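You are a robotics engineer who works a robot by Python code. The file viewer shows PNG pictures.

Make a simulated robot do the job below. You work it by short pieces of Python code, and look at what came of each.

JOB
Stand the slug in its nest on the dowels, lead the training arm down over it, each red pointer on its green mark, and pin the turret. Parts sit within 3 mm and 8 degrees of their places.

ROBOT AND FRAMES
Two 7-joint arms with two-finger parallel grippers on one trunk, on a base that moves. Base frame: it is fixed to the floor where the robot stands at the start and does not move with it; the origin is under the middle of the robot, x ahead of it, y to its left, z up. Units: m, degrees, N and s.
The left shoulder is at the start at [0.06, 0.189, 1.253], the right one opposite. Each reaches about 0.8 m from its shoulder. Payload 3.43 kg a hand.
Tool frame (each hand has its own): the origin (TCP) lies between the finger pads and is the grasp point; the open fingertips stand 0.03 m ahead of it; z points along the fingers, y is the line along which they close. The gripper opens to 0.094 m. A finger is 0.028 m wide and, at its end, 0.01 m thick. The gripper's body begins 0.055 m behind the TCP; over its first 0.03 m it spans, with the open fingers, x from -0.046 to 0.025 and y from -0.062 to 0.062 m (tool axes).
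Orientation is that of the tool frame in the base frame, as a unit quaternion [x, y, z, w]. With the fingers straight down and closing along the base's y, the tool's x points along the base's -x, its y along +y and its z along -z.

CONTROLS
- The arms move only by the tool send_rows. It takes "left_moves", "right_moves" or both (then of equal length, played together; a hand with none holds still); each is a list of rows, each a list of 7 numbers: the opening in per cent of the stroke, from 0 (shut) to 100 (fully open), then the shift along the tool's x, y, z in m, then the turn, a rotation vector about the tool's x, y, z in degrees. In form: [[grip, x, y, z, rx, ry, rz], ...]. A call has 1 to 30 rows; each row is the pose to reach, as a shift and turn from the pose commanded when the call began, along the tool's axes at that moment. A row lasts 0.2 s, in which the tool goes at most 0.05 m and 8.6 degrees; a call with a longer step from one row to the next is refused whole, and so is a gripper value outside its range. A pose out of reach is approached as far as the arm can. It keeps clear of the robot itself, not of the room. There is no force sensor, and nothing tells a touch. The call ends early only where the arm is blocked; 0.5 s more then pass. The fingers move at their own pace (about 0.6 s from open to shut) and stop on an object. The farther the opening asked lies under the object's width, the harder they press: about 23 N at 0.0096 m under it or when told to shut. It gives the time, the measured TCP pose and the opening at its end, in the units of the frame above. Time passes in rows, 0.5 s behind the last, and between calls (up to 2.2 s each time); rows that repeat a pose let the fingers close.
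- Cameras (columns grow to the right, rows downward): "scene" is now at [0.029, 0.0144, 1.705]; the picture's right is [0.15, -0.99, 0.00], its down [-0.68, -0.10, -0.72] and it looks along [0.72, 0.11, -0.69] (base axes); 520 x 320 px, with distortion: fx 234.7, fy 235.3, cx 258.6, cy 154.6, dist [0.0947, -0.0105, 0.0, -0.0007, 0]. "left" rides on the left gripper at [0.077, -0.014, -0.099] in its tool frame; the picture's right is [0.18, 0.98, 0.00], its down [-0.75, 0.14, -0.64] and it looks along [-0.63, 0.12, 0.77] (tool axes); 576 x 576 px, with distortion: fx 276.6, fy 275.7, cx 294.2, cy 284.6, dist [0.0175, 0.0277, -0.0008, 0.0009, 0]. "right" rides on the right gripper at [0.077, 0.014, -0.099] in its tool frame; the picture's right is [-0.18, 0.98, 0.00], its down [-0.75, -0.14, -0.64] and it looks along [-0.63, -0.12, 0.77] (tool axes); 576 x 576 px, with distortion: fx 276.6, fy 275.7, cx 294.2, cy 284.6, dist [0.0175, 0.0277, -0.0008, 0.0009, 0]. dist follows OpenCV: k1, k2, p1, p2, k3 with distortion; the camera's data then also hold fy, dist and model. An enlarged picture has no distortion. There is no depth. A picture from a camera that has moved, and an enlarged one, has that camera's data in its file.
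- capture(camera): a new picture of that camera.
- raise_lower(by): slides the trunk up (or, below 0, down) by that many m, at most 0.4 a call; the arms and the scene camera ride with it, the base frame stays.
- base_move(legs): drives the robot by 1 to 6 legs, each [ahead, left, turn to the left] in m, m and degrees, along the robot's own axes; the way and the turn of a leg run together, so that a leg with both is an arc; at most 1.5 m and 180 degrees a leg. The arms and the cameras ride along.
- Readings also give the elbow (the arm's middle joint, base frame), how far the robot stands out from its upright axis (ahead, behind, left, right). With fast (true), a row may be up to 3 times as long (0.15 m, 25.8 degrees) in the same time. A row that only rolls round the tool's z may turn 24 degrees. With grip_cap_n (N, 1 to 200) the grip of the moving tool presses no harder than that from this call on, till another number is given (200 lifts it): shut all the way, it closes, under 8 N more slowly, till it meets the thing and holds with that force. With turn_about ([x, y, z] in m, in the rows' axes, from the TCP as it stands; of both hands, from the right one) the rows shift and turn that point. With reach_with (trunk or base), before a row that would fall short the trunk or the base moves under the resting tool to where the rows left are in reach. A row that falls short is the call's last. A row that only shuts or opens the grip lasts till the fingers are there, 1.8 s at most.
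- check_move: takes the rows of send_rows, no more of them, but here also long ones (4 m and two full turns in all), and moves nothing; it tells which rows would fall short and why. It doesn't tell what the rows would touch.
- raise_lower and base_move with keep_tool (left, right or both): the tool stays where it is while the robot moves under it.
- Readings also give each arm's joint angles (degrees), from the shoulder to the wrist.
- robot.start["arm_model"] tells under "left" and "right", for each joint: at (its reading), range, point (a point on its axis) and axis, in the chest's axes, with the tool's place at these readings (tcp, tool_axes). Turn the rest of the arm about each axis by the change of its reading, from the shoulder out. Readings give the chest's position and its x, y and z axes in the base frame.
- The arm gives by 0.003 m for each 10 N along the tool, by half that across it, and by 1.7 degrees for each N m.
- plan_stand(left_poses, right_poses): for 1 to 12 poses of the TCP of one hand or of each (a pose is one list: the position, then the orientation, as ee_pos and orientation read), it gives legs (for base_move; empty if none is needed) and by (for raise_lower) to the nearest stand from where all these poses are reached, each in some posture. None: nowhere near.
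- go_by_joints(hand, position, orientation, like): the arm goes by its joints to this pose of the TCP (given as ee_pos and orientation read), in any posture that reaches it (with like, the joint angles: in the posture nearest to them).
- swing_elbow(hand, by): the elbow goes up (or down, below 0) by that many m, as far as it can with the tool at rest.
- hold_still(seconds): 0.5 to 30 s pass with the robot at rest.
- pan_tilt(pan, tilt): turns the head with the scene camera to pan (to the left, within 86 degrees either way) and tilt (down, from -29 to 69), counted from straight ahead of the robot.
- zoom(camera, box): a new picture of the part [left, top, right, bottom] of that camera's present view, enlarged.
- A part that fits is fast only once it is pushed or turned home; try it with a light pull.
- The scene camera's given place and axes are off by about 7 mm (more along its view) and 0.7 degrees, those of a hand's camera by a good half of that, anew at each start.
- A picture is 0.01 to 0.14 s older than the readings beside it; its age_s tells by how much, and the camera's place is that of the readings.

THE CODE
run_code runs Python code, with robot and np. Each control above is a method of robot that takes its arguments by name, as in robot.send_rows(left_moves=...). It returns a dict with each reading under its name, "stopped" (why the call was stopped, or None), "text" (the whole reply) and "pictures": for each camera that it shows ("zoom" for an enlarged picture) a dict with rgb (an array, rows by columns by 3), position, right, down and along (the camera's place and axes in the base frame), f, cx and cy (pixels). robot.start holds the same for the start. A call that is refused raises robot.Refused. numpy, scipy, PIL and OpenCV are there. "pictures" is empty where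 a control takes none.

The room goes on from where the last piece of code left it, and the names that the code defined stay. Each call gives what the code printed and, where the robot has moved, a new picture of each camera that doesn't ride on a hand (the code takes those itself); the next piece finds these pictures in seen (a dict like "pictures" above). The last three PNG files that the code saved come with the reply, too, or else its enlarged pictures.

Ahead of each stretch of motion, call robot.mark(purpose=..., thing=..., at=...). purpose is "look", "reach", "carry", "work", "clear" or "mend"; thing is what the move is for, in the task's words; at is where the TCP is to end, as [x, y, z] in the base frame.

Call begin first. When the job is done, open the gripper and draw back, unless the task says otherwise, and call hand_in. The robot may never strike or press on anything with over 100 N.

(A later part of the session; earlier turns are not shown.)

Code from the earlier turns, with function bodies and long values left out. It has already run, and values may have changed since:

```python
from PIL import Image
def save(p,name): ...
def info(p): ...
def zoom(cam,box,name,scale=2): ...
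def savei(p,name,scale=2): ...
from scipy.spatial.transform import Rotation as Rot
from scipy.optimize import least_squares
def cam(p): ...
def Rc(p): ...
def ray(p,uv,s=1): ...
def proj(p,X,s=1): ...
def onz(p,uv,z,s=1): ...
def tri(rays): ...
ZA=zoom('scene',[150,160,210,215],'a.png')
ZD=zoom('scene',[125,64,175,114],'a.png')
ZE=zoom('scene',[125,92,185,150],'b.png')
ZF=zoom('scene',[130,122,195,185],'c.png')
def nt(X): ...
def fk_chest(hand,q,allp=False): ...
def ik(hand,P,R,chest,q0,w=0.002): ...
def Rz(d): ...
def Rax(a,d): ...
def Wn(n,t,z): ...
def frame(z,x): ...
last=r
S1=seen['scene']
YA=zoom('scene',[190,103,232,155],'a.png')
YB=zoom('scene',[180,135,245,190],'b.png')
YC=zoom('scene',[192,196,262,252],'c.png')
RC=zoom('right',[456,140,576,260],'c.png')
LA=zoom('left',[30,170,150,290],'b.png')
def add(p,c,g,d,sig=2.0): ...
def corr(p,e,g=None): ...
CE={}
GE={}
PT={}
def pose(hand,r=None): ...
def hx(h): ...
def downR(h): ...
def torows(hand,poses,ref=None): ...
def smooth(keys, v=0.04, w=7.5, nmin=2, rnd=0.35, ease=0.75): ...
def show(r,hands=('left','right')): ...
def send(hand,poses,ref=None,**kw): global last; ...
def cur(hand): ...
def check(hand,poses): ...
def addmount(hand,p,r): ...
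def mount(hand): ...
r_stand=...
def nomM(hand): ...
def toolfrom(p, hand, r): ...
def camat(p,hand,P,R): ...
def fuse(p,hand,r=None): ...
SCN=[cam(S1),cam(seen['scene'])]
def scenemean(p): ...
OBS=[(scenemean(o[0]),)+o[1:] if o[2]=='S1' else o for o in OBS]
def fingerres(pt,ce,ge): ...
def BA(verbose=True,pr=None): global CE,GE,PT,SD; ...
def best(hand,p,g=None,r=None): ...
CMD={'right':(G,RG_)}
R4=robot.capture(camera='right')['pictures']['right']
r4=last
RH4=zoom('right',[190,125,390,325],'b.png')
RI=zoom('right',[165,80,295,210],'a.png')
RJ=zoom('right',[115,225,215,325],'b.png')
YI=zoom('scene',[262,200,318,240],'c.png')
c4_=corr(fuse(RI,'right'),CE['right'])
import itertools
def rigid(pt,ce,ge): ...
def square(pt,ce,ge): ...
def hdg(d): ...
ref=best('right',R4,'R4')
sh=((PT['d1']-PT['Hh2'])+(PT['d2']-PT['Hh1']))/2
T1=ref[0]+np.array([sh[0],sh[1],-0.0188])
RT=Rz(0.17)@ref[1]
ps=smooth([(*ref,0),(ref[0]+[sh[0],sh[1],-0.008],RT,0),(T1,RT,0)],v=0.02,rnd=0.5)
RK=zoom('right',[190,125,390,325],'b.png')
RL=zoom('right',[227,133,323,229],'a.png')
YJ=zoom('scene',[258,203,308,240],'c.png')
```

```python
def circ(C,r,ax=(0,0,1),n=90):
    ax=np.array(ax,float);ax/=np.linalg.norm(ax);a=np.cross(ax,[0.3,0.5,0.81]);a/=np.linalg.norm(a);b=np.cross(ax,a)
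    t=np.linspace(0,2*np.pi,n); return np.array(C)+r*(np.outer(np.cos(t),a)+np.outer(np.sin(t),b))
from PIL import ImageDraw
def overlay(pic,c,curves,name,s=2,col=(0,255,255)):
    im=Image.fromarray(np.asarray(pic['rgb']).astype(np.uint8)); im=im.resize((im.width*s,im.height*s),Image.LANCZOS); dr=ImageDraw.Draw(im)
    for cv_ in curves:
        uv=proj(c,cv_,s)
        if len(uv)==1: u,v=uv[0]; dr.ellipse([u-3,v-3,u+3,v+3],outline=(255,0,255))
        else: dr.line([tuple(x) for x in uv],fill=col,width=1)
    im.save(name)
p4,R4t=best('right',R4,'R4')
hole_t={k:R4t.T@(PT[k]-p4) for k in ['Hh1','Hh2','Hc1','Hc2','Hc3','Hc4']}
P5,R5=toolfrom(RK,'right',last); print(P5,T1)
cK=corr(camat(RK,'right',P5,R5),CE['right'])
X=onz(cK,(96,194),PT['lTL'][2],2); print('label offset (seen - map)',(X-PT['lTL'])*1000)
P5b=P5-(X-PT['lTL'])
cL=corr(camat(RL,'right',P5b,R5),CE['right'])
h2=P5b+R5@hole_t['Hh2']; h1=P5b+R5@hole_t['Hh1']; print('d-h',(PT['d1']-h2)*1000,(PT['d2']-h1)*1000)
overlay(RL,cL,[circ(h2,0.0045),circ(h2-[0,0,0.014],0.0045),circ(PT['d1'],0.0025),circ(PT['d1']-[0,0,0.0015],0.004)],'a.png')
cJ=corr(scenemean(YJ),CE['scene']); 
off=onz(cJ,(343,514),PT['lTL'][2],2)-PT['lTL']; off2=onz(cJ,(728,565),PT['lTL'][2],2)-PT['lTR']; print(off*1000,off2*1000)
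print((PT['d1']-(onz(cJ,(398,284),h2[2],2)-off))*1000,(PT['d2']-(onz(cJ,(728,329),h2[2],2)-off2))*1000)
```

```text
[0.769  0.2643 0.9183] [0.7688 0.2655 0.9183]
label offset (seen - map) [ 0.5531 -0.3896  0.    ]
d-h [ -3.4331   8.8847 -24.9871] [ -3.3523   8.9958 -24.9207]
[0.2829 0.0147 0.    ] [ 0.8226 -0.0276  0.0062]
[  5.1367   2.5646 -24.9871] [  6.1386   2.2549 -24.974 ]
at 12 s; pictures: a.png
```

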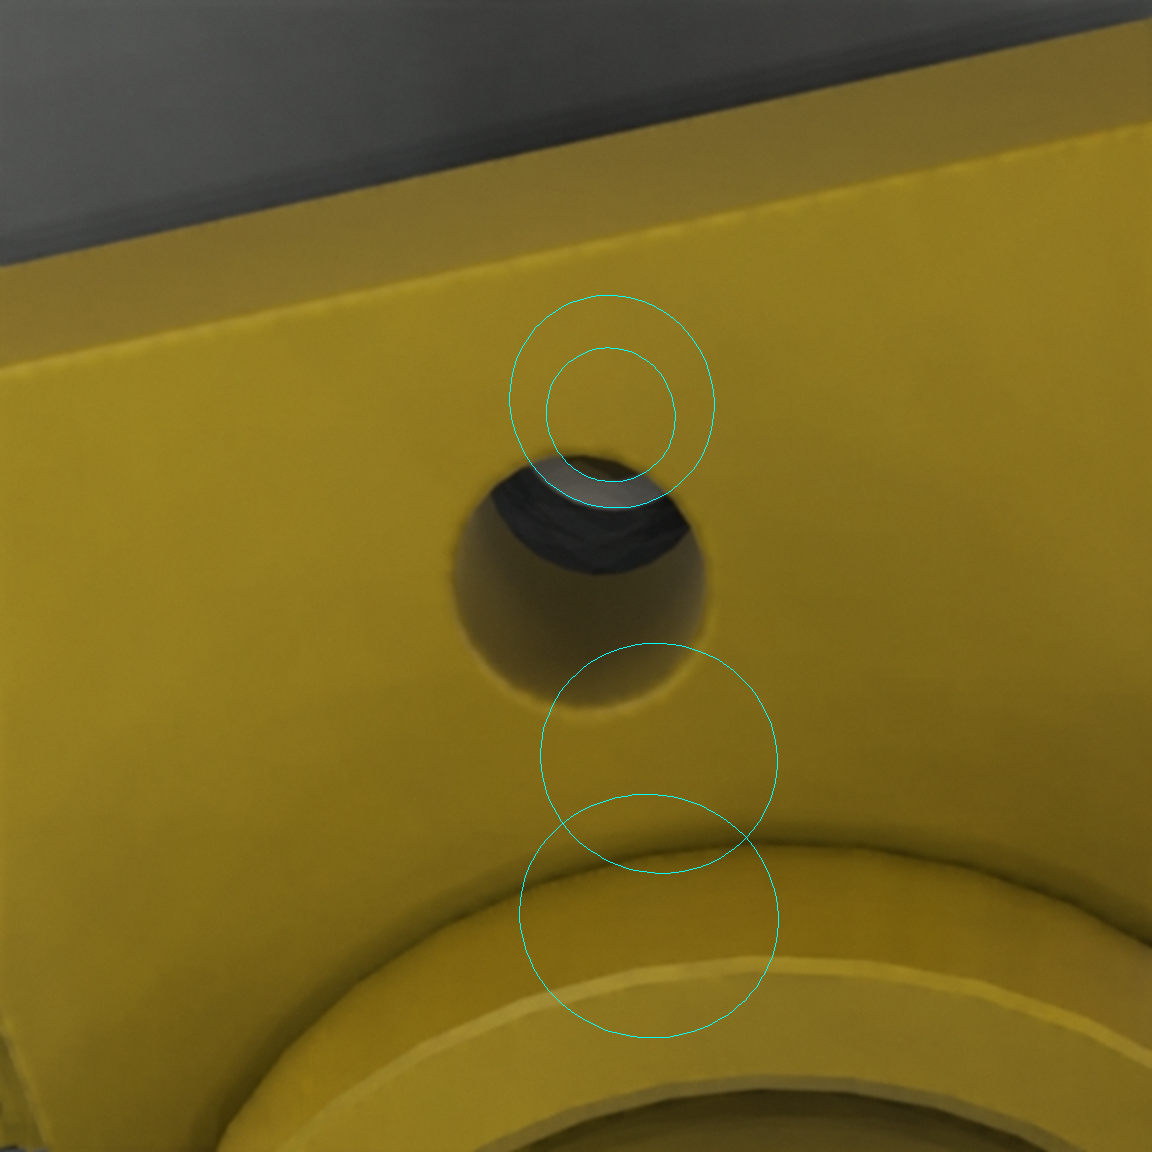

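```python
p4,R4t=best('right',R4,'R4',r4)
hole_t={k:R4t.T@(PT[k]-p4) for k in ['Hh1','Hh2','Hc1','Hc2','Hc3','Hc4']}
h2=P5b+R5@hole_t['Hh2']; h1=P5b+R5@hole_t['Hh1']; print('d-h',(PT['d1']-h2)*1000,(PT['d2']-h1)*1000)
overlay(RL,cL,[circ(h2,0.0045),circ(h2-[0,0,0.014],0.0045),circ(PT['d1'],0.0025),circ(PT['d1']-[0,0,0.0015],0.004)],'a.png')
print((PT['d1']-(onz(cJ,(398,284),h2[2],2)-off))*1000,(PT['d2']-(onz(cJ,(728,329),h2[2],2)-off2))*1000)
```

```text
d-h [  0.3695   0.756  -16.1392] [  0.4502   0.8671 -16.0252]
[  0.0893   0.7127 -16.1392] [  0.812    1.1406 -16.1261]
at 12 s; pictures: a.png
```

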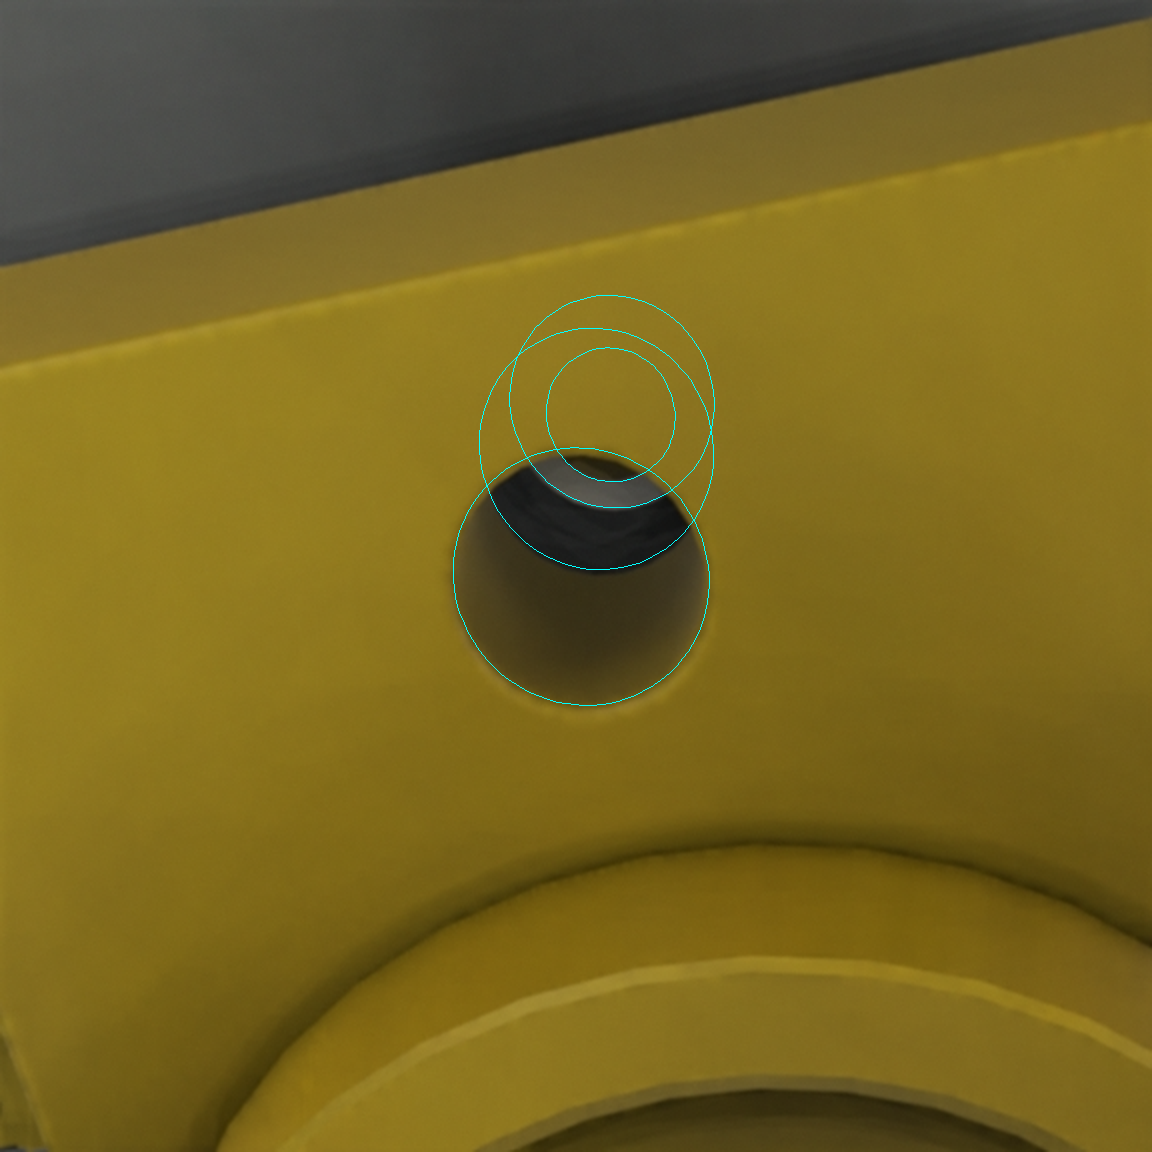

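```python
ref=(P5b,R5); c=np.array([0.0004,0.0009,0])
ps=[(P5b+c+[0,0,-dz],R5,0) for dz in (0.001,0.004,0.009,0.015,0.020,0.0235)]
send('right',ps,ref); CMD['right']=ps[-1][:2]
RM=zoom('right',[190,125,390,325],'b.png'); YK=zoom('scene',[258,203,308,240],'c.png'); r6=last
print(toolfrom(RM,'right',last)[0])
```

```text
t 13.5 stopped None chest [0.2753, 0.1066, 1.2515]
right [0.7686, 0.2671, 0.8958] [ 0.8135 -0.0161  0.8958] [0.569, 0.822, 0.0, 0.0] w 0.0517 [-20.0, 66.7, 13.2, 66.4, 0.0, 33.5, 109.8]
rows 6 err mm [-0.2  1.5  1. ] deg [-0.29  0.01 -0.02]
["right joints allow a turn about the tool's z of: [60.0, -280.0]"]
[0.7689 0.2664 0.896 ]
at 13 s; pictures: scene, b.png, c.png
```

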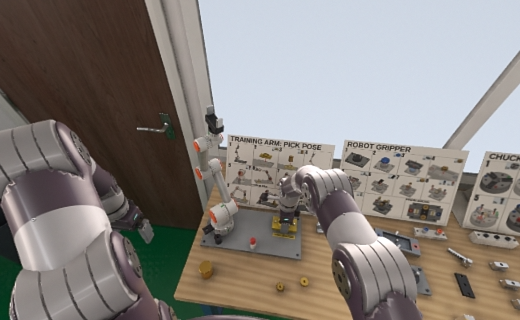

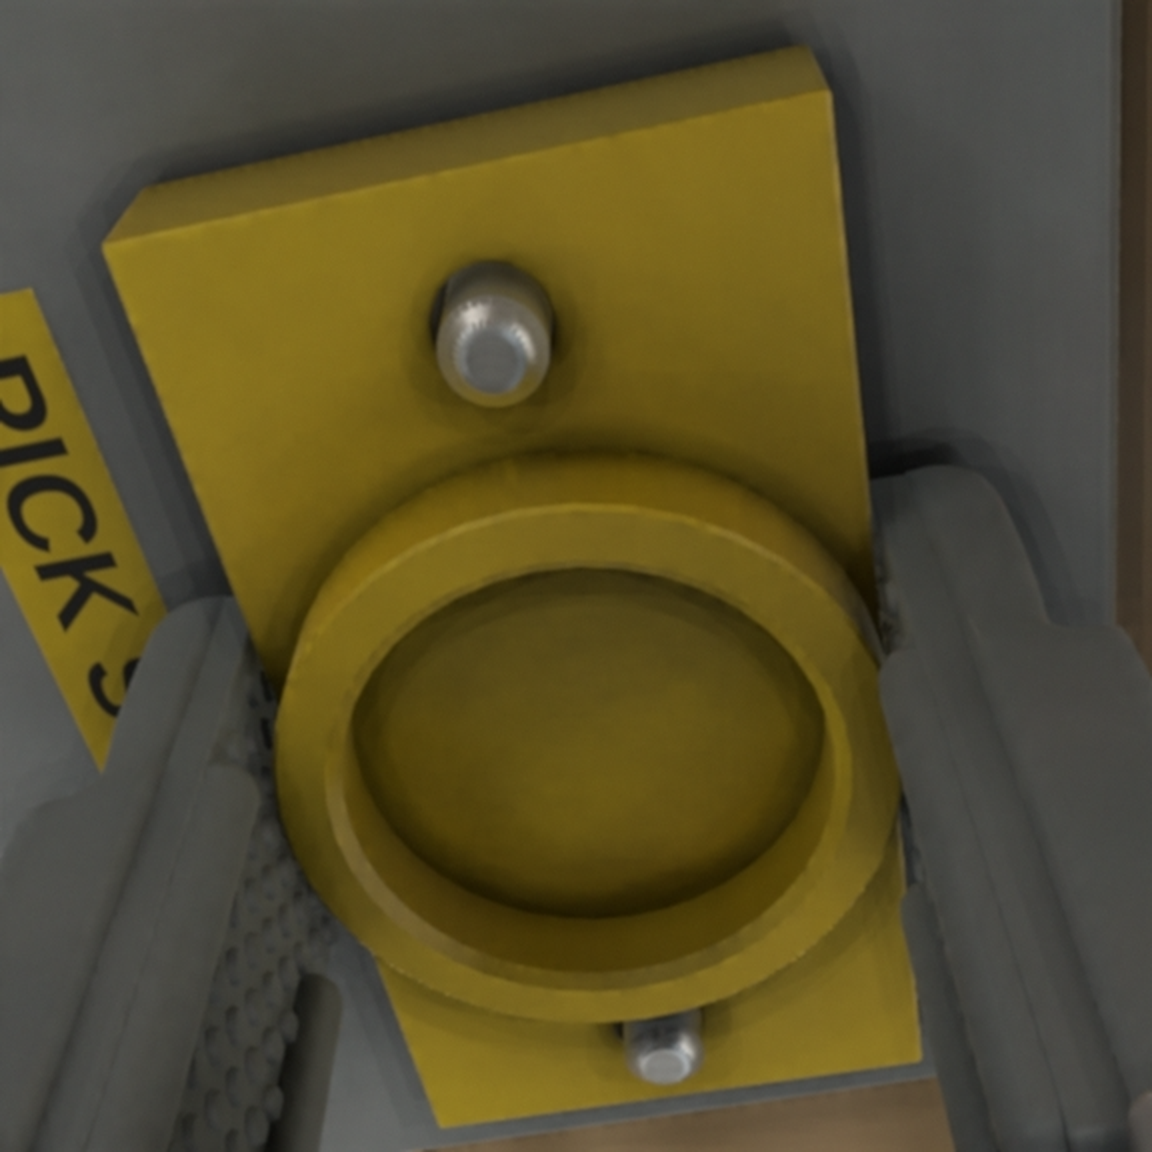

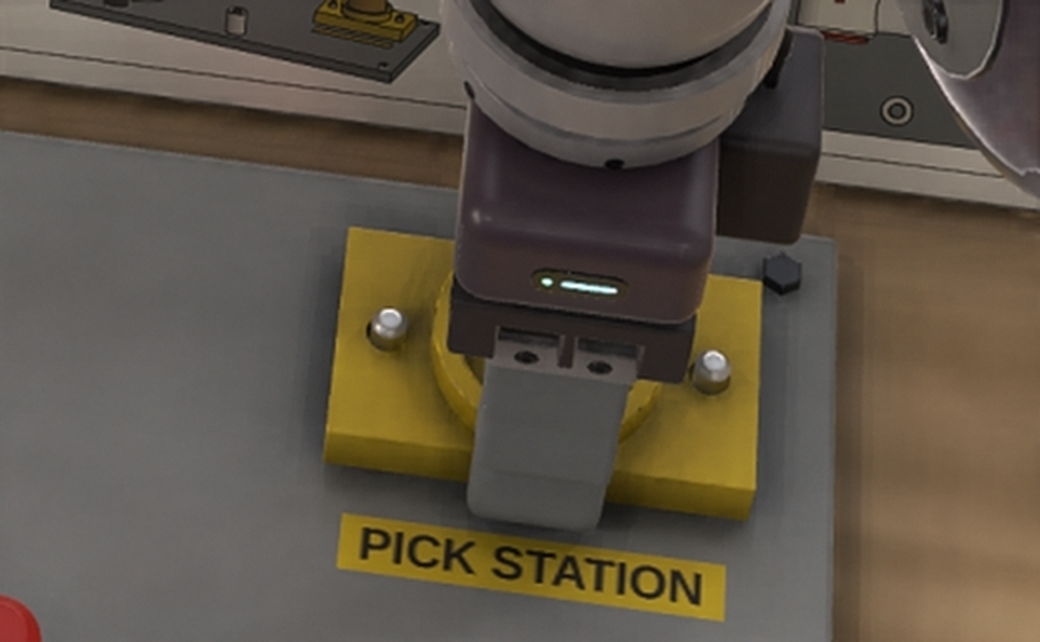

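```python
SCN+= [cam(YJ),cam(YK)]
UH=hdg(PT['bFR']-PT['bFL']); print('u heading',UH)
U=hx(UH); V=hx(UH+90); Z=np.array([0,0,1.]); ZP=0.8626
PRM=dict(cx=0.644,cy=0.4745,q1=-53.,hs=0.088,q2=-28.,L1=0.17,q3=45.,L2=0.15,q4=-5.,q5=0.,
  rB=0.04,hB=0.028,hD=0.039,
  rS=0.027,s0=-0.028,s1=0.028,s2=0.068,rcS=0.021,cS0=-0.034,cS2=0.073,a1=0.047,r1=0.017,
  rE=0.022,e0=-0.014,e1=0.026,e2=0.068,rcE=0.017,cE0=-0.02,cE2=0.073,a2=0.007,r2=0.014,
  rW=0.02,w0=-0.014,w1=0.026,w2=0.062,rcW=0.0155,cW0=-0.02,cW2=0.067,a3=0.044,
  rR=0.0165,k0=0.038,k1=0.05,k2=0.076,bl=0.034,bt=0.014,fo=0.031,fi=0.025,fw=0.009,k3=0.106)
def frames(p):
    C=np.array([p['cx'],p['cy'],ZP]); R1_=np.array([U,V,Z]).T@Rz(p['q1'])   # x forward, y axis(back), z up
    S=C+Z*p['hs']; Ry=lambda d:Rax([0,1,0],d)
    R2_=R1_@Ry(p['q2']); E=S+R2_[:,2]*p['L1']; R3_=R2_@Ry(p['q3']); W=E+R3_[:,2]*p['L2']; R4_=R3_@Ry(p['q4'])
    T=W+R1_[:,1]*p['a3']; R5_=R4_@Rz(p['q5'])
    return dict(C=C,R1=R1_,S=S,R2=R2_,E=E,R3=R3_,W=W,R4=R4_,T=T,R5=R5_,A=R1_[:,1])
def prims(p):
    F=frames(p);A=F['A'];S,E,W,T=F['S'],F['E'],F['W'],F['T'];z4=F['R4'][:,2]
    cy=[('base',F['C'],F['C']+Z*p['hD'],p['rB']),
        ('S',S+A*p['s0'],S+A*p['s2'],p['rS']),('cS',S+A*p['cS0'],S+A*p['cS2'],p['rcS']),('L1',S+A*p['a1'],E+A*p['a1'],p['r1']),
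        ('E',E+A*p['e0'],E+A*p['e2'],p['rE']),('cE',E+A*p['cE0'],E+A*p['cE2'],p['rcE']),('L2',E+A*p['a2'],W+A*p['a2'],p['r2']),
        ('W',W+A*p['w0'],W+A*p['w2'],p['rW']),('cW',W+A*p['cW0'],W+A*p['cW2'],p['rcW']),('R',T,T+z4*p['k1'],p['rR'])]
    bx=[('blk',T+z4*(p['k1']+p['k2'])/2,F['R5'],np.array([p['bl'],p['bt'],(p['k2']-p['k1'])/2]))]
    for s in(1,-1): bx.append(('fin%d'%s,T+z4*(p['k2']+p['k3'])/2+F['R5'][:,0]*s*(p['fo']+p['fi'])/2,F['R5'],np.array([(p['fo']-p['fi'])/2,p['fw'],(p['k3']-p['k2'])/2])))
    return cy,bx
def sil(a,b,r,o):
    d=(b-a)/np.linalg.norm(b-a); w=o-a; w=w-d*(w@d); D=np.linalg.norm(w); w/=D; t=np.cross(d,w); c=min(1,r/D); s=np.sqrt(1-c*c)
    return [(a+r*(c*w+k*s*t),b+r*(c*w+k*s*t)) for k in(1,-1)]
def boxedges(c,R,h):
    out=[]
    for i in range(3):
        j,k=(i+1)%3,(i+2)%3
        for a in(1,-1):
            for b in(1,-1):
                m=c+R[:,j]*h[j]*a+R[:,k]*h[k]*b; out.append((m-R[:,i]*h[i],m+R[:,i]*h[i],R[:,j]*a,R[:,k]*b))
    return out
def wire(p,c):
    cy,bx=prims(p);o=np.array(c['position']);cv_=[]
    for n,a,b,r in cy:
        cv_+= [circ(a,r,b-a),circ(b,r,b-a)]+[np.array(x) for x in sil(a,b,r,o)]
    for n,c0,R,h in bx: cv_+=[np.array(e[:2]) for e in boxedges(c0,R,h) if max((o-e[0])@e[2],(o-e[0])@e[3])>0]
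    return cv_
def sc1(p): return corr(scenemean(p),CE['scene'],GE['S1'])
def sc0(p): return corr(cam(p),CE['scene'],GE['S0'])
CAM={id(p):sc0(p) for p in(ZA,ZD,ZE,ZF)}; CAM.update({id(p):sc1(p) for p in(YA,YB,YC)})
CAM[id(LA)]=corr(fuse(LA,'left',r_stand),CE['left'],GE['L1']); CAM[id(RC)]=corr(fuse(RC,'right',r_stand),CE['right'],GE['R1'])
def mpts(p):
    F=frames(p);A=F['A'];T=F['T'];R5_=F['R5']; b=lambda x,y,z:T+R5_@np.array([x,y,z])
    return dict(capS=F['S']+A*p['cS0'],capE=F['E']+A*p['cE0'],capW=F['W']+A*p['cW0'],
      fA1=b(-p['fo'],-p['fw'],p['k3']),fA2=b(-p['fo'],p['fw'],p['k3']),fB1=b(p['fi'],-p['fw'],p['k3']),fB2=b(p['fi'],p['fw'],p['k3']),
      kA1=b(-p['bl'],-p['bt'],p['k2']),kB1=b(p['bl'],-p['bt'],p['k2']),kB2=b(p['bl'],p['bt'],p['k2']),kB1b=b(p['bl'],-p['bt'],p['k1']),kB2b=b(p['bl'],p['bt'],p['k1']))
keys=list(PRM); P0=dict(PRM)
def f0(x):
    p=dict(zip(keys,x)); m=mpts(p); res=[]
    for o in OBS:
        if o[3] in m: res+=list((proj(corr(o[0],CE[o[1]],GE[o[2]]),m[o[3]],2)[0]-o[4])/3)
    F=frames(p); rl=(F['C']-PT['post'])@V
    res+=[(F['C']-PT['post'])@U/0.0003]+list((F['C']-F['A']*rl-PT['lug0'])[:2]/0.0003)+[(((PT['d1']+PT['d2'])/2-F['C'])@V-p['a3'])/0.0003]
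    res+=[(p[k]-P0[k])/(0.004 if k not in('L1','L2','hs','cx','cy') else 0.02) if k[0]!='q' else (p[k]-P0[k])/(15 if k!='q5' else 3) for k in keys]
    return np.array(res)
s=least_squares(f0,[PRM[k] for k in keys],x_scale='jac'); PRM=dict(zip(keys,s.x)); print(s.cost,{k:round(v,4) for k,v in PRM.items()})
for p,n in((YA,'a'),(YB,'b'),(YC,'c')): overlay(p,CAM[id(p)],wire(PRM,CAM[id(p)]),n+'.png')
```

```text
u heading -69.0127031507038
14.33033879725102 {'cx': np.float64(0.6501), 'cy': np.float64(0.4769), 'q1': np.float64(-44.5105), 'hs': np.float64(0.0929), 'q2': np.float64(-29.7633), 'L1': np.float64(0.1701), 'q3': np.float64(45.8005), 'L2': np.float64(0.1637), 'q4': np.float64(-1.7401), 'q5': np.float64(-0.2132), 'rB': np.float64(0.04), 'hB': np.float64(0.028), 'hD': np.float64(0.039), 'rS': np.float64(0.027), 's0': np.float64(-0.028), 's1': np.float64(0.028), 's2': np.float64(0.068), 'rcS': np.float64(0.021), 'cS0': np.float64(-0.0347), 'cS2': np.float64(0.073), 'a1': np.float64(0.047), 'r1': np.float64(0.017), 'rE': np.float64(0.022), 'e0': np.float64(-0.014), 'e1': np.float64(0.026), 'e2': np.float64(0.068), 'rcE': np.float64(0.017), 'cE0': np.float64(-0.0221), 'cE2': np.float64(0.073), 'a2': np.float64(0.007), 'r2': np.float64(0.014), 'rW': np.float64(0.02), 'w0': np.float64(-0.014), 'w1': np.float64(0.026), 'w2': np.float64(0.062), 'rcW': np.float64(0.0155), 'cW0': np.float64(-0.0236), 'cW2': np.float64(0.067), 'a3': np.float64(0.0355), 'rR': np.float64(0.0165), 'k0': np.float64(0.038), 'k1': np.float64(0.056), 'k2': np.float64(0.0796), 'bl': np.float64(0.0281), 'bt': np.float64(0.0121), 'fo': np.float64(0.0279), 'fi': np.float64(0.0227), 'fw': np.float64(0.0077), 'k3': np.float64(0.1094)}
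at 13 s; pictures: a.png, b.png, c.png
```

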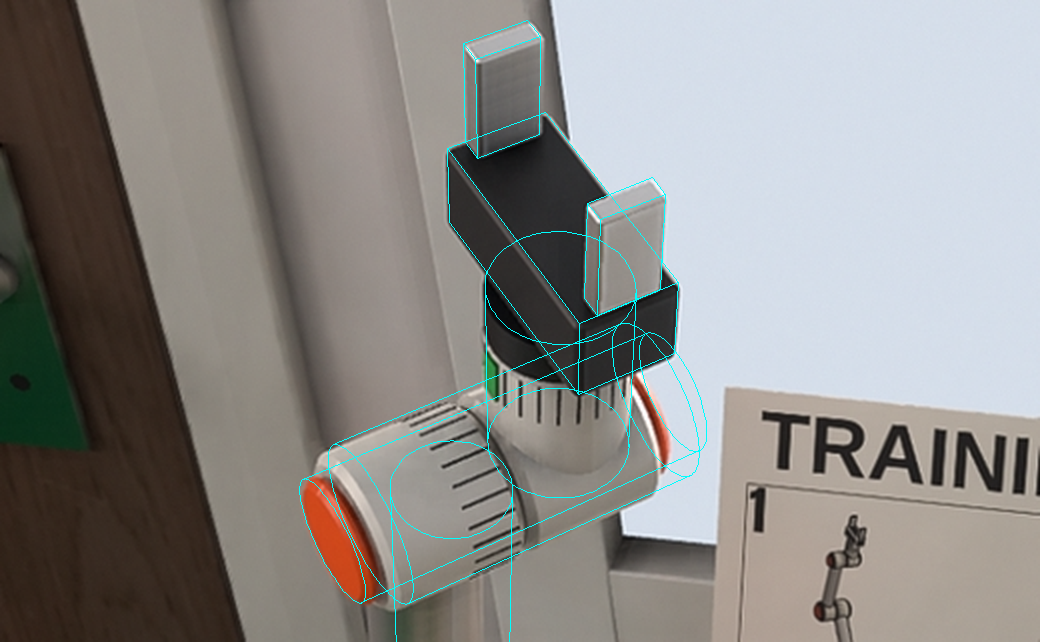

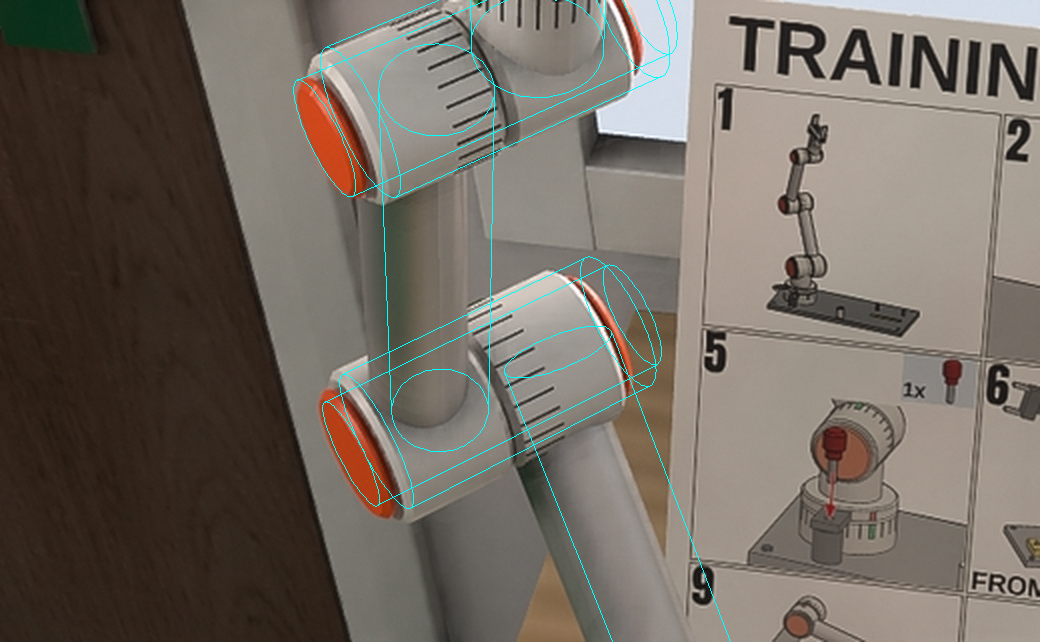

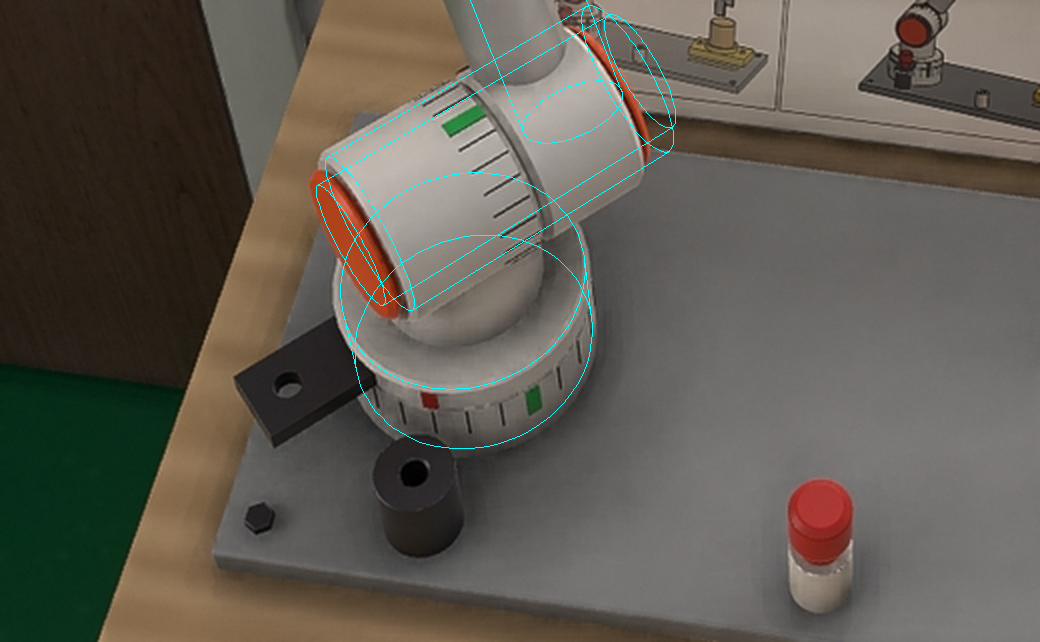

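```python
CH=(np.array([0.2758,0.1066,1.2522]),Rz(20.41))
def setq(p,q): 
    p=dict(p); p.update(dict(zip(['q1','q2','q3','q4','q5'],q))); return p
GR=np.array([[0,0,-1],[0,-1,0],[-1,0,0.]]); GP=np.array([0.018,0,0.0715])
def handpose(p,q,gp=None,gr=None):
    F=frames(setq(p,q)); return F['T']+F['R5']@(GP if gp is None else gp),F['R5']@(GR if gr is None else gr)
def ss(s,a,b): x=np.clip((s-a)/(b-a),0,1); return x*x*(3-2*x)
QS=np.array([-45,-30,45,0,0.]);QG=np.array([0,30,75,75,-90.])
def qpath(s,W): return QS+(QG-QS)*np.array([ss(s,*w) for w in W])
W1=[(0.35,0.85),(0.1,1),(0.1,1),(0.1,1),(0,0.4)]
def runik(hand,poses,q0,ch=CH,pr=True):
    q=np.array(q0,float);out=[]
    for P,R in poses:
        q,e=ik(hand,P,R,ch,q,w=0.01);out.append(q)
        if pr:
            _,_,pts=fk_chest(hand,q,True); print(nt(P).round(3),'z hd %.0f'%(hdg(R[:,2])-21),q.round(0),round(e,1),'elb',nt(ch[0]+ch[1]@pts[3]).round(2),'wr',nt(ch[0]+ch[1]@pts[5]).round(2))
    return out
poses=[handpose(PRM,qpath(s,W1)) for s in np.linspace(0,1,16)]
print('left');_=runik('left',poses,[-20,30,30,90,30,-70,0])
print('right');_=runik('right',poses,[-40,60,20,40,0,-40,0])
```

```text
left
[0.805 0.202 1.325] z hd 45 [-23.  16.  30. 106.  64. -93. -27.] 0.0 elb [0.52 0.12 1.49] wr [0.67 0.06 1.27]
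[0.804 0.203 1.325] z hd 38 [-21.  12.  31. 111.  57. -91. -24.] 0.0 elb [0.51 0.13 1.5 ] wr [0.65 0.08 1.27]
[0.8   0.206 1.325] z hd 21 [-13.   5.  33. 121.  33. -87. -18.] 0.0 elb [0.49 0.16 1.51] wr [0.61 0.13 1.27]
[0.786 0.2   1.324] z hd -2 [  3.   1.  34. 128.  -4. -88. -14.] 0.0 elb [0.48 0.2  1.52] wr [0.59 0.2  1.27]
[0.764 0.183 1.319] z hd -25 [ 18.   0.  34. 127. -41. -87. -16.] 0.0 elb [0.47 0.23 1.52] wr [0.58 0.26 1.28]
[0.736 0.157 1.308] z hd -40 [ 23.  -1.  33. 126. -62. -84. -23.] 0.0 elb [0.45 0.23 1.53] wr [0.58 0.29 1.29]
[0.706 0.122 1.287] z hd -44 [ 19.  -6.  37. 131. -64. -81. -41.] 0.0 elb [0.44 0.22 1.53] wr [0.56 0.26 1.29]
[0.687 0.081 1.253] z hd -39 [  5. -10.  47. 134. -43. -84. -69.] 0.0 elb [0.45 0.2  1.51] wr [0.53 0.21 1.25]
[0.686 0.037 1.21 ] z hd -31 [-18.  -4.  56. 129. -12. -91. -93.] 0.0 elb [0.48 0.15 1.48] wr [0.51 0.14 1.21]
[ 0.705 -0.001  1.162] z hd -23 [ -36.   10.   59.  116.   14.  -95. -110.] 0.0 elb [0.51 0.08 1.43] wr [0.51 0.08 1.16]
[ 0.736 -0.025  1.114] z hd -14 [ -43.   25.   56.  102.   30.  -93. -127.] 0.0 elb [0.52 0.03 1.39] wr [0.54 0.02 1.11]
[ 0.768 -0.034  1.071] z hd -6 [ -45.   39.   51.   90.   39.  -90. -145.] 0.0 elb [0.54 0.01 1.34] wr [ 0.56 -0.01  1.07]
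[ 0.79  -0.032  1.036] z hd -1 [ -44.   50.   47.   82.   43.  -88. -161.] 0.0 elb [0.55 0.   1.3 ] wr [ 0.59 -0.03  1.04]
[ 0.796 -0.027  1.01 ] z hd -0 [ -43.   57.   42.   79.   44.  -89. -171.] 0.0 elb [ 0.56 -0.    1.28] wr [ 0.59 -0.03  1.01]
[ 0.796 -0.023  0.994] z hd -0 [ -43.   87.  -12.  112.   43.  -96. -171.] 3.8 elb [ 0.59 -0.03  1.27] wr [ 0.59 -0.02  0.99]
[ 0.796 -0.021  0.989] z hd -0 [ -42.   89.  -12.  112.   43.  -96. -171.] 10.3 elb [ 0.59 -0.02  1.26] wr [ 0.59 -0.02  0.99]
right
[0.805 0.202 1.325] z hd 45 [-38.  18.  38.  85.  -8. -67.   5.] 0.0 elb [ 0.51 -0.06  1.46] wr [0.67 0.06 1.27]
[0.804 0.203 1.325] z hd 38 [-42.  18.  38.  85.   3. -66.  -0.] 0.0 elb [ 0.5  -0.05  1.46] wr [0.65 0.08 1.27]
[0.8   0.206 1.325] z hd 21 [-51.  21.  36.  83.  30. -69. -14.] 0.0 elb [ 0.49 -0.02  1.46] wr [0.61 0.13 1.27]
[0.786 0.2   1.324] z hd -2 [-59.  30.  31.  73.  59. -80. -24.] 0.0 elb [0.48 0.02 1.44] wr [0.59 0.2  1.27]
[0.764 0.183 1.319] z hd -25 [-63.  41.  25.  60.  79. -94. -27.] 0.0 elb [0.47 0.05 1.41] wr [0.58 0.26 1.28]
[0.736 0.157 1.308] z hd -40 [ -65.   44.   23.   53.   93. -104.  -18.] 0.0 elb [0.47 0.06 1.4 ] wr [0.58 0.29 1.29]
[0.706 0.122 1.287] z hd -44 [ -66.   35.   31.   59.  101. -105.    5.] 0.0 elb [0.46 0.04 1.42] wr [0.56 0.26 1.29]
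[0.687 0.081 1.253] z hd -39 [ -66.   23.   44.   71.  101. -100.   34.] 0.0 elb [0.44 0.02 1.43] wr [0.53 0.21 1.25]
[0.686 0.037 1.21 ] z hd -31 [-65.  14.  56.  81.  95. -93.  64.] 0.0 elb [ 0.44 -0.01  1.43] wr [0.51 0.14 1.21]
[ 0.705 -0.001  1.162] z hd -23 [-58.  10.  68.  84.  81. -87.  94.] 0.0 elb [ 0.45 -0.02  1.41] wr [0.51 0.08 1.16]
[ 0.736 -0.025  1.114] z hd -14 [-49.  13.  77.  80.  62. -85. 120.] 0.0 elb [ 0.48 -0.04  1.37] wr [0.54 0.02 1.11]
[ 0.768 -0.034  1.071] z hd -6 [-39.  21.  81.  72.  45. -85. 140.] 0.0 elb [ 0.51 -0.06  1.34] wr [ 0.56 -0.01  1.07]
[ 0.79  -0.032  1.036] z hd -1 [-34.  30.  81.  63.  35. -85. 156.] 0.0 elb [ 0.53 -0.07  1.3 ] wr [ 0.59 -0.03  1.04]
[ 0.796 -0.027  1.01 ] z hd -0 [-33.  37.  81.  56.  33. -85. 167.] 0.0 elb [ 0.54 -0.06  1.28] wr [ 0.59 -0.03  1.01]
[ 0.796 -0.023  0.994] z hd -0 [-34.  37.  92.  39.  34. -80. 171.] 0.0 elb [ 0.52 -0.07  1.25] wr [ 0.59 -0.03  0.99]
[ 0.796 -0.021  0.989] z hd -0 [-35.  39.  94.  34.  36. -79. 171.] 4.5 elb [ 0.51 -0.08  1.24] wr [ 0.59 -0.02  0.99]
at 13 s; pictures: none, as the robot has not moved
```

```python
def ikfix(hand,P,R,ch,q0,j3):
    cp,cR=ch; Pc=cR.T@(np.array(P)-cp); Rcc=cR.T@R
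    def full(x): return np.r_[x[:2],j3,x[2:]]
    def f(x):
        p,r=fk_chest(hand,full(x)); return np.r_[(p-Pc)*1000,np.degrees(Rot.from_matrix(r@Rcc.T).as_rotvec())*3]
    s=least_squares(f,np.r_[q0[:2],q0[3:]],method='lm'); return full(s.x),np.linalg.norm(s.fun)
for hand,q0 in(('right',[-35,39,60,60,36,-79,171]),('left',[-43,60,40,79,44,-89,-171])):
  for tilt in(0,15,-15):
    for dz in(0,-0.06,-0.12):
        P,R=handpose(PRM,QG,gr=GR@Rax([0,1,0],-tilt)); ch=(CH[0]+[0,0,dz],CH[1])
        out=[ikfix(hand,P,R,ch,np.array(q0,float),j3) for j3 in(20,45,70,90)]
        print(hand,'tilt',tilt,'z.z %.2f'%R[2,2],'dz',dz,[(int(q[1]),int(q[3]),int(q[5]),int(q[6])) for q,e in out])
```

```text
right tilt 0 z.z -0.00 dz 0 [(72, 99, -100, 186), (59, 82, -95, 183), (46, 61, -88, 178), (39, 40, -81, 173)]
right tilt 0 z.z -0.00 dz -0.06 [(60, 109, -98, 185), (46, 92, -93, 182), (32, 73, -86, 177), (22, 55, -79, 173)]
right tilt 0 z.z -0.00 dz -0.12 [(48, 117, -95, 183), (34, 100, -90, 180), (18, 82, -82, 175), (6, 65, -75, 170)]
right tilt 15 z.z -0.26 dz 0 [(62, 107, -83, 185), (48, 90, -78, 182), (34, 70, -71, 177), (25, 51, -64, 172)]
right tilt 15 z.z -0.26 dz -0.06 [(50, 115, -79, 183), (35, 98, -74, 179), (20, 80, -67, 174), (9, 63, -60, 169)]
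right tilt 15 z.z -0.26 dz -0.12 [(38, 120, -73, 179), (23, 104, -68, 175), (7, 86, -61, 169), (-5, 70, -54, 163)]
right tilt -15 z.z 0.26 dz 0 [(81, 88, -113, 186), (70, 69, -108, 182), (60, 45, -101, 177), (56, 19, -92, 172)]
right tilt -15 z.z 0.26 dz -0.06 [(70, 100, -113, 186), (57, 82, -109, 182), (45, 61, -102, 178), (37, 40, -94, 173)]
right tilt -15 z.z 0.26 dz -0.12 [(59, 109, -112, 185), (45, 92, -107, 181), (31, 73, -100, 176), (21, 54, -93, 172)]
left tilt 0 z.z -0.00 dz 0 [(72, 92, -93, -176), (59, 74, -89, -180), (48, 51, -83, -186), (43, 27, -76, -193)]
left tilt 0 z.z -0.00 dz -0.06 [(60, 102, -92, -177), (47, 84, -88, -181), (35, 64, -82, -187), (26, 43, -75, -193)]
left tilt 0 z.z -0.00 dz -0.12 [(49, 109, -89, -180), (35, 92, -85, -184), (21, 73, -79, -190), (11, 54, -72, -196)]
left tilt 15 z.z -0.26 dz 0 [(62, 100, -76, -178), (49, 82, -72, -182), (37, 61, -66, -188), (29, 40, -60, -195)]
left tilt 15 z.z -0.26 dz -0.06 [(51, 107, -74, -180), (37, 90, -69, -184), (23, 70, -63, -191), (13, 52, -58, -198)]
left tilt 15 z.z -0.26 dz -0.12 [(39, 112, -69, -185), (25, 96, -65, -189), (10, 77, -59, -196), (0, 59, -54, -204)]
left tilt -15 z.z 0.26 dz 0 [(82, 81, -107, -177), (70, 61, -102, -181), (62, 35, -95, -188), (62, 2, -86, -196)]
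left tilt -15 z.z 0.26 dz -0.06 [(70, 92, -107, -177), (58, 74, -103, -181), (47, 51, -97, -187), (42, 28, -90, -193)]
left tilt -15 z.z 0.26 dz -0.12 [(59, 102, -106, -178), (46, 84, -102, -182), (33, 63, -95, -188), (25, 43, -89, -193)]
at 13 s; pictures: none, as the robot has not moved
```

```python
for tilt in(0,10,20):
    for dz in(-0.15,-0.2,-0.25,-0.3):
        P,R=handpose(PRM,QG,gr=GR@Rax([0,1,0],-tilt)); ch=(CH[0]+[0,0,dz],CH[1])
        out=[ikfix('right',P,R,ch,np.array([-35,20,45,100,40,-70,165.]),j3) for j3 in(15,30,45,60,75)]
        print('tilt',tilt,'dz',dz,[(int(q[1]),int(q[3]),int(q[5]),int(q[6])) for q,e in out])
W2=[(0.25,0.85),(0.0,1),(0.0,1),(0.0,1),(0,0.6)]
for tilt,dz in((15,-0.2),(0,-0.25)):
    poses=[handpose(PRM,qpath(s,W2),gr=GR@Rax([0,1,0],-tilt)) for s in np.linspace(0,1,13)]
    print(tilt,dz);_=runik('right',poses,[-40,10,20,60,0,-40,0],(CH[0]+[0,0,dz],CH[1]))
```

```text
tilt 0 dz -0.15 [(45, 123, -93, 182), (36, 113, -90, 180), (27, 104, -87, 178), (18, 93, -83, 175), (8, 82, -78, 171)]
tilt 0 dz -0.2 [(35, 126, -87, 178), (26, 117, -84, 176), (16, 107, -81, 174), (7, 97, -76, 171), (-2, 86, -72, 167)]
tilt 0 dz -0.25 [(24, 128, -79, 173), (15, 118, -77, 171), (6, 109, -73, 168), (-3, 98, -69, 165), (-13, 88, -64, 161)]
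tilt 0 dz -0.3 [(15, 127, -71, 167), (6, 118, -69, 165), (-3, 108, -65, 162), (-13, 98, -61, 158), (-23, 87, -56, 154)]
tilt 10 dz -0.15 [(38, 125, -78, 179), (29, 115, -76, 177), (20, 106, -72, 174), (10, 95, -68, 171), (0, 84, -63, 167)]
tilt 10 dz -0.2 [(28, 127, -71, 174), (19, 118, -69, 172), (9, 108, -65, 169), (0, 98, -61, 166), (-10, 87, -57, 161)]
tilt 10 dz -0.25 [(18, 127, -63, 168), (9, 118, -61, 165), (0, 108, -58, 162), (-10, 98, -54, 158), (-20, 87, -49, 153)]
tilt 10 dz -0.3 [(9, 125, -55, 160), (0, 116, -53, 157), (-9, 106, -50, 154), (-18, 96, -46, 149), (-28, 84, -42, 142)]
tilt 20 dz -0.15 [(31, 124, -62, 174), (22, 115, -60, 172), (13, 106, -57, 170), (3, 95, -53, 166), (-6, 84, -48, 161)]
tilt 20 dz -0.2 [(21, 125, -55, 168), (12, 116, -53, 166), (3, 106, -50, 162), (-6, 96, -46, 158), (-16, 85, -42, 151)]
tilt 20 dz -0.25 [(12, 124, -47, 160), (3, 115, -45, 157), (-5, 105, -42, 153), (-14, 94, -39, 147), (-24, 83, -36, 138)]
tilt 20 dz -0.3 [(4, 121, -40, 148), (-3, 112, -38, 145), (-12, 102, -36, 139), (-22, 91, -33, 131), (-31, 79, -31, 121)]
15 -0.2
[0.805 0.202 1.325] z hd 45 [-38.   9.  33.  73.  -8. -55.   8.] 0.0 elb [ 0.48 -0.09  1.3 ] wr [0.68 0.07 1.22]
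[0.796 0.195 1.324] z hd 40 [-41.   8.  35.  75.   1. -60.   1.] 0.0 elb [ 0.47 -0.08  1.3 ] wr [0.67 0.08 1.21]
[0.772 0.176 1.317] z hd 23 [-47.   7.  38.  76.  18. -76. -10.] 0.0 elb [ 0.46 -0.07  1.3 ] wr [0.63 0.11 1.18]
[0.739 0.148 1.302] z hd -6 [-55.  12.  41.  72.  37. -97. -15.] 0.0 elb [ 0.46 -0.04  1.28] wr [0.6  0.16 1.15]
[0.707 0.114 1.278] z hd -36 [ -60.   17.   41.   63.   57. -113.   -7.] 0.0 elb [ 0.45 -0.01  1.26] wr [0.58 0.2  1.15]
[0.689 0.071 1.242] z hd -48 [ -62.    5.   73.   29.   73. -114.    1.] 0.0 elb [ 0.44 -0.03  1.21] wr [0.56 0.21 1.16]
[0.693 0.025 1.196] z hd -44 [ -62.  -12.   87.   31.   90. -105.   24.] 0.0 elb [ 0.42 -0.07  1.22] wr [0.54 0.16 1.18]
[ 0.717 -0.012  1.144] z hd -32 [-56. -17.  64.  77.  94. -84.  60.] 0.0 elb [ 0.41 -0.11  1.29] wr [0.54 0.09 1.17]
[ 0.751 -0.031  1.091] z hd -20 [-47. -17.  60.  92.  81. -66.  91.] 0.0 elb [ 0.41 -0.12  1.3 ] wr [0.56 0.04 1.13]
[ 0.781 -0.033  1.048] z hd -10 [-39. -17.  66.  92.  64. -54. 118.] 0.0 elb [ 0.43 -0.13  1.28] wr [ 0.58 -0.    1.1 ]
[ 0.795 -0.029  1.015] z hd -3 [-34. -17.  73.  87.  51. -48. 139.] 0.0 elb [ 0.44 -0.13  1.26] wr [ 0.6  -0.02  1.07]
[ 0.796 -0.023  0.996] z hd -1 [-34. -17.  78.  84.  47. -48. 151.] 0.0 elb [ 0.45 -0.12  1.25] wr [ 0.6  -0.02  1.05]
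[ 0.796 -0.021  0.989] z hd -0 [-34. -17.  79.  83.  45. -48. 156.] 0.0 elb [ 0.45 -0.12  1.25] wr [ 0.6  -0.02  1.04]
0 -0.25
[0.805 0.202 1.325] z hd 45 [-38.   7.  21.  72. -17. -26.  17.] 0.0 elb [ 0.45 -0.11  1.28] wr [0.67 0.06 1.27]
[0.796 0.195 1.324] z hd 40 [-41.   4.  23.  75.   0. -31.   1.] 0.0 elb [ 0.44 -0.11  1.29] wr [0.65 0.07 1.26]
[0.772 0.176 1.317] z hd 26 [-48.   2.  26.  82.  25. -50. -18.] 0.0 elb [ 0.43 -0.1   1.29] wr [0.61 0.09 1.23]
[0.739 0.148 1.302] z hd 3 [-56.   3.  30.  82.  43. -76. -22.] 0.0 elb [ 0.42 -0.08  1.27] wr [0.57 0.14 1.19]
[0.707 0.114 1.278] z hd -20 [-62.   7.  33.  77.  59. -97. -12.] 0.0 elb [ 0.42 -0.06  1.26] wr [0.54 0.17 1.17]
[0.689 0.071 1.242] z hd -32 [ -65.    3.   37.   76.   75. -103.    9.] 0.0 elb [ 0.41 -0.06  1.26] wr [0.52 0.17 1.17]
[0.693 0.025 1.196] z hd -29 [-63. -10.  44.  84.  85. -94.  36.] 0.0 elb [ 0.4  -0.1   1.27] wr [0.51 0.12 1.17]
[ 0.717 -0.012  1.144] z hd -19 [-55. -17.  44. 101.  79. -77.  67.] 0.0 elb [ 0.39 -0.14  1.28] wr [0.52 0.05 1.14]
[ 0.751 -0.031  1.091] z hd -10 [-44. -17.  48. 107.  61. -67. 102.] 0.0 elb [ 0.4  -0.14  1.27] wr [0.55 0.   1.09]
[ 0.781 -0.033  1.048] z hd -3 [-36. -15.  57. 103.  44. -64. 131.] 0.0 elb [ 0.43 -0.13  1.25] wr [ 0.58 -0.02  1.05]
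[ 0.795 -0.029  1.015] z hd -0 [-33. -11.  62.  98.  37. -65. 150.] 0.0 elb [ 0.45 -0.12  1.23] wr [ 0.59 -0.03  1.02]
[ 0.796 -0.023  0.996] z hd -0 [-34.  -9.  65.  96.  37. -67. 160.] 0.0 elb [ 0.46 -0.11  1.22] wr [ 0.59 -0.03  1.  ]
[ 0.796 -0.021  0.989] z hd -0 [-34.  -8.  66.  94.  37. -68. 164.] 0.0 elb [ 0.46 -0.11  1.21] wr [ 0.59 -0.02  0.99]
at 13 s; pictures: none, as the robot has not moved
```

```python
GR2=np.array([[0,0,-1],[0,1,0],[1,0,0.]]); print(np.linalg.det(GR2))
W3=[(0.3,0.85),(0.05,1),(0.05,1),(0.05,1),(0,0.45)]
for tilt in(0,8):
    poses=[handpose(PRM,qpath(s,W3),gr=GR2@Rax([0,1,0],tilt)) for s in np.linspace(0,1,15)]
    print(tilt,poses[-1][1][2,2]);qq=runik('left',poses,[-23,16,30,106,64,-93,153])
    for j3 in(10,30,55):
        o=[ikfix('left',P,R,CH,q,j3)[0] for (P,R),q in zip(poses,qq)]; o=np.array(o); print(j3,o.min(0).round(0),o.max(0).round(0))
def handwire(hand,P,R,w=0.094):
    m,M=nomM(hand); bx=[(np.array([-0.0105,0,-0.07]),np.eye(3),np.array([0.0355,0.062,0.015])),(m-M[:,2]*0.0115,M,np.array([0.021,0.021,0.0115]))]
    for s in(1,-1): bx.append((np.array([0,s*(w/2+0.005),-0.0125]),np.eye(3),np.array([0.014,0.005,0.0425])))
    return [np.array([P+R@e[0],P+R@e[1]]) for b in bx for e in boxedges(*b)]
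YL=zoom('scene',[95,190,175,250],'a.png'); overlay(YL,sc1(YL),handwire('left',*pose('left')),'a.png')
YM=zoom('scene',[255,170,320,240],'b.png'); overlay(YM,sc1(YM),handwire('right',*pose('right'),0.052),'b.png')
c=sc1(S1); overlay(S1,c,handwire('right',*pose('right',r_stand)),'c.png',s=6); Image.open('c.png').crop((1800,1200,2400,1700)).save('c.png')
```

```text
1.0
0 -2.720713162085248e-33
[0.805 0.202 1.325] z hd 45 [-23.  15.  30. 106.  64. -93. 153.] 0.0 elb [0.52 0.12 1.49] wr [0.67 0.06 1.27]
[0.803 0.203 1.325] z hd 39 [-21.  12.  31. 111.  57. -92. 156.] 0.0 elb [0.51 0.13 1.5 ] wr [0.65 0.08 1.27]
[0.79  0.196 1.323] z hd 22 [-16.   7.  35. 120.  37. -94. 161.] 0.0 elb [0.5  0.15 1.51] wr [0.61 0.12 1.26]
[0.768 0.181 1.318] z hd -0 [  -3.    3.   39.  128.    3. -101.  160.] 0.0 elb [0.49 0.18 1.51] wr [0.58 0.18 1.25]
[0.739 0.157 1.307] z hd -24 [  11.    0.   41.  129.  -33. -100.  148.] 0.0 elb [0.48 0.22 1.51] wr [0.56 0.23 1.25]
[0.71  0.126 1.288] z hd -38 [ 16.  -4.  41. 131. -53. -91. 134.] 0.0 elb [0.46 0.22 1.52] wr [0.55 0.25 1.26]
[0.69  0.085 1.257] z hd -39 [  6.  -8.  45. 135. -44. -84. 113.] 0.0 elb [0.45 0.2  1.52] wr [0.53 0.21 1.26]
[0.687 0.04  1.215] z hd -31 [-17.  -3.  54. 131. -14. -91.  89.] 0.0 elb [0.48 0.15 1.49] wr [0.51 0.15 1.21]
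[0.704 0.002 1.166] z hd -23 [-35.  10.  57. 118.  13. -95.  72.] 0.0 elb [0.51 0.08 1.44] wr [0.51 0.08 1.17]
[ 0.734 -0.023  1.117] z hd -14 [-43.  25.  55. 104.  29. -93.  54.] 0.0 elb [0.52 0.04 1.39] wr [0.53 0.02 1.12]
[ 0.765 -0.033  1.073] z hd -7 [-45.  39.  50.  92.  38. -91.  36.] 0.0 elb [0.54 0.01 1.34] wr [ 0.56 -0.01  1.07]
[ 0.788 -0.032  1.037] z hd -2 [-44.  50.  45.  83.  43. -89.  20.] 0.0 elb [0.55 0.   1.31] wr [ 0.58 -0.03  1.04]
[ 0.796 -0.027  1.011] z hd -0 [-43.  57.  43.  79.  44. -89.   9.] 0.0 elb [ 0.56 -0.    1.28] wr [ 0.59 -0.03  1.01]
[ 0.796 -0.023  0.994] z hd -0 [-43.  60.  42.  77.  43. -90.   2.] 0.0 elb [ 0.56 -0.    1.26] wr [ 0.59 -0.03  0.99]
[ 0.796 -0.021  0.989] z hd -0 [-43.  61.  42.  77.  43. -90.   0.] 0.0 elb [ 0.56 -0.    1.26] wr [ 0.59 -0.02  0.99]
10 [ -45.   18.   10.   99.  -53. -110.    4.] [ 16.  77.  10. 156.  64. -93. 165.]
30 [ -45.    4.   30.   86.  -53. -106.    2.] [ 16.  67.  30. 145.  64. -89. 162.]
55 [-45. -18.  55.  66. -53. -96.  -3.] [ 16.  55.  55. 130.  64. -81. 159.]
8 -0.13917310096006544
[0.805 0.202 1.325] z hd 45 [ -22.   19.   32.  104.   60. -102.  157.] 0.0 elb [0.54 0.12 1.48] wr [0.67 0.07 1.25]
[0.803 0.203 1.325] z hd 38 [ -20.   16.   33.  108.   53. -101.  159.] 0.0 elb [0.53 0.13 1.48] wr [0.66 0.08 1.24]
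[0.79  0.196 1.323] z hd 21 [ -14.   12.   37.  117.   33. -104.  164.] 0.0 elb [0.52 0.15 1.49] wr [0.62 0.13 1.23]
[0.768 0.181 1.318] z hd -3 [  -1.    9.   41.  124.   -2. -111.  159.] 0.0 elb [0.52 0.19 1.49] wr [0.59 0.19 1.22]
[0.739 0.157 1.307] z hd -29 [  14.    5.   44.  124.  -40. -108.  146.] 0.0 elb [0.51 0.23 1.49] wr [0.57 0.25 1.22]
[0.71  0.126 1.288] z hd -45 [ 19.   0.  44. 124. -61. -97. 134.] 0.0 elb [0.48 0.24 1.5 ] wr [0.57 0.26 1.24]
[0.69  0.085 1.257] z hd -46 [ 11.  -5.  47. 129. -57. -88. 115.] 0.0 elb [0.47 0.21 1.51] wr [0.55 0.23 1.25]
[0.687 0.04  1.215] z hd -39 [ -8.  -4.  55. 128. -31. -89.  90.] 0.0 elb [0.49 0.17 1.48] wr [0.53 0.17 1.22]
[0.704 0.002 1.166] z hd -30 [-27.   6.  59. 119.  -3. -91.  71.] 0.0 elb [0.51 0.11 1.45] wr [0.53 0.1  1.18]
[ 0.734 -0.023  1.117] z hd -21 [-38.  19.  57. 106.  18. -88.  54.] 0.0 elb [0.52 0.06 1.41] wr [0.54 0.05 1.13]
[ 0.765 -0.033  1.073] z hd -12 [-42.  33.  52.  95.  31. -83.  36.] 0.0 elb [0.54 0.03 1.37] wr [0.57 0.01 1.1 ]
[ 0.788 -0.032  1.037] z hd -5 [-42.  43.  48.  87.  39. -81.  20.] 0.0 elb [0.55 0.01 1.33] wr [ 0.59 -0.02  1.06]
[ 0.796 -0.027  1.011] z hd -1 [-42.  50.  45.  82.  42. -80.   9.] 0.0 elb [0.56 0.01 1.31] wr [ 0.59 -0.02  1.04]
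[ 0.796 -0.023  0.994] z hd -0 [-42.  53.  45.  81.  43. -81.   2.] 0.0 elb [0.56 0.   1.29] wr [ 0.59 -0.02  1.02]
[ 0.796 -0.021  0.989] z hd -0 [-42.  54.  44.  80.  43. -81.  -1.] 0.0 elb [0.56 0.   1.29] wr [ 0.59 -0.02  1.02]
10 [ -42.   21.   10.  104.  -63. -119.    4.] [ 19.  72.  10. 154.  61. -86. 167.]
30 [ -42.    8.   30.   91.  -62. -115.    2.] [ 19.  62.  30. 143.  60. -83. 165.]
55 [ -42.  -12.   55.   71.  -61. -106.   -3.] [ 19.  49.  55. 128.  59. -78. 161.]
at 13 s; pictures: a.png, b.png, c.png
```

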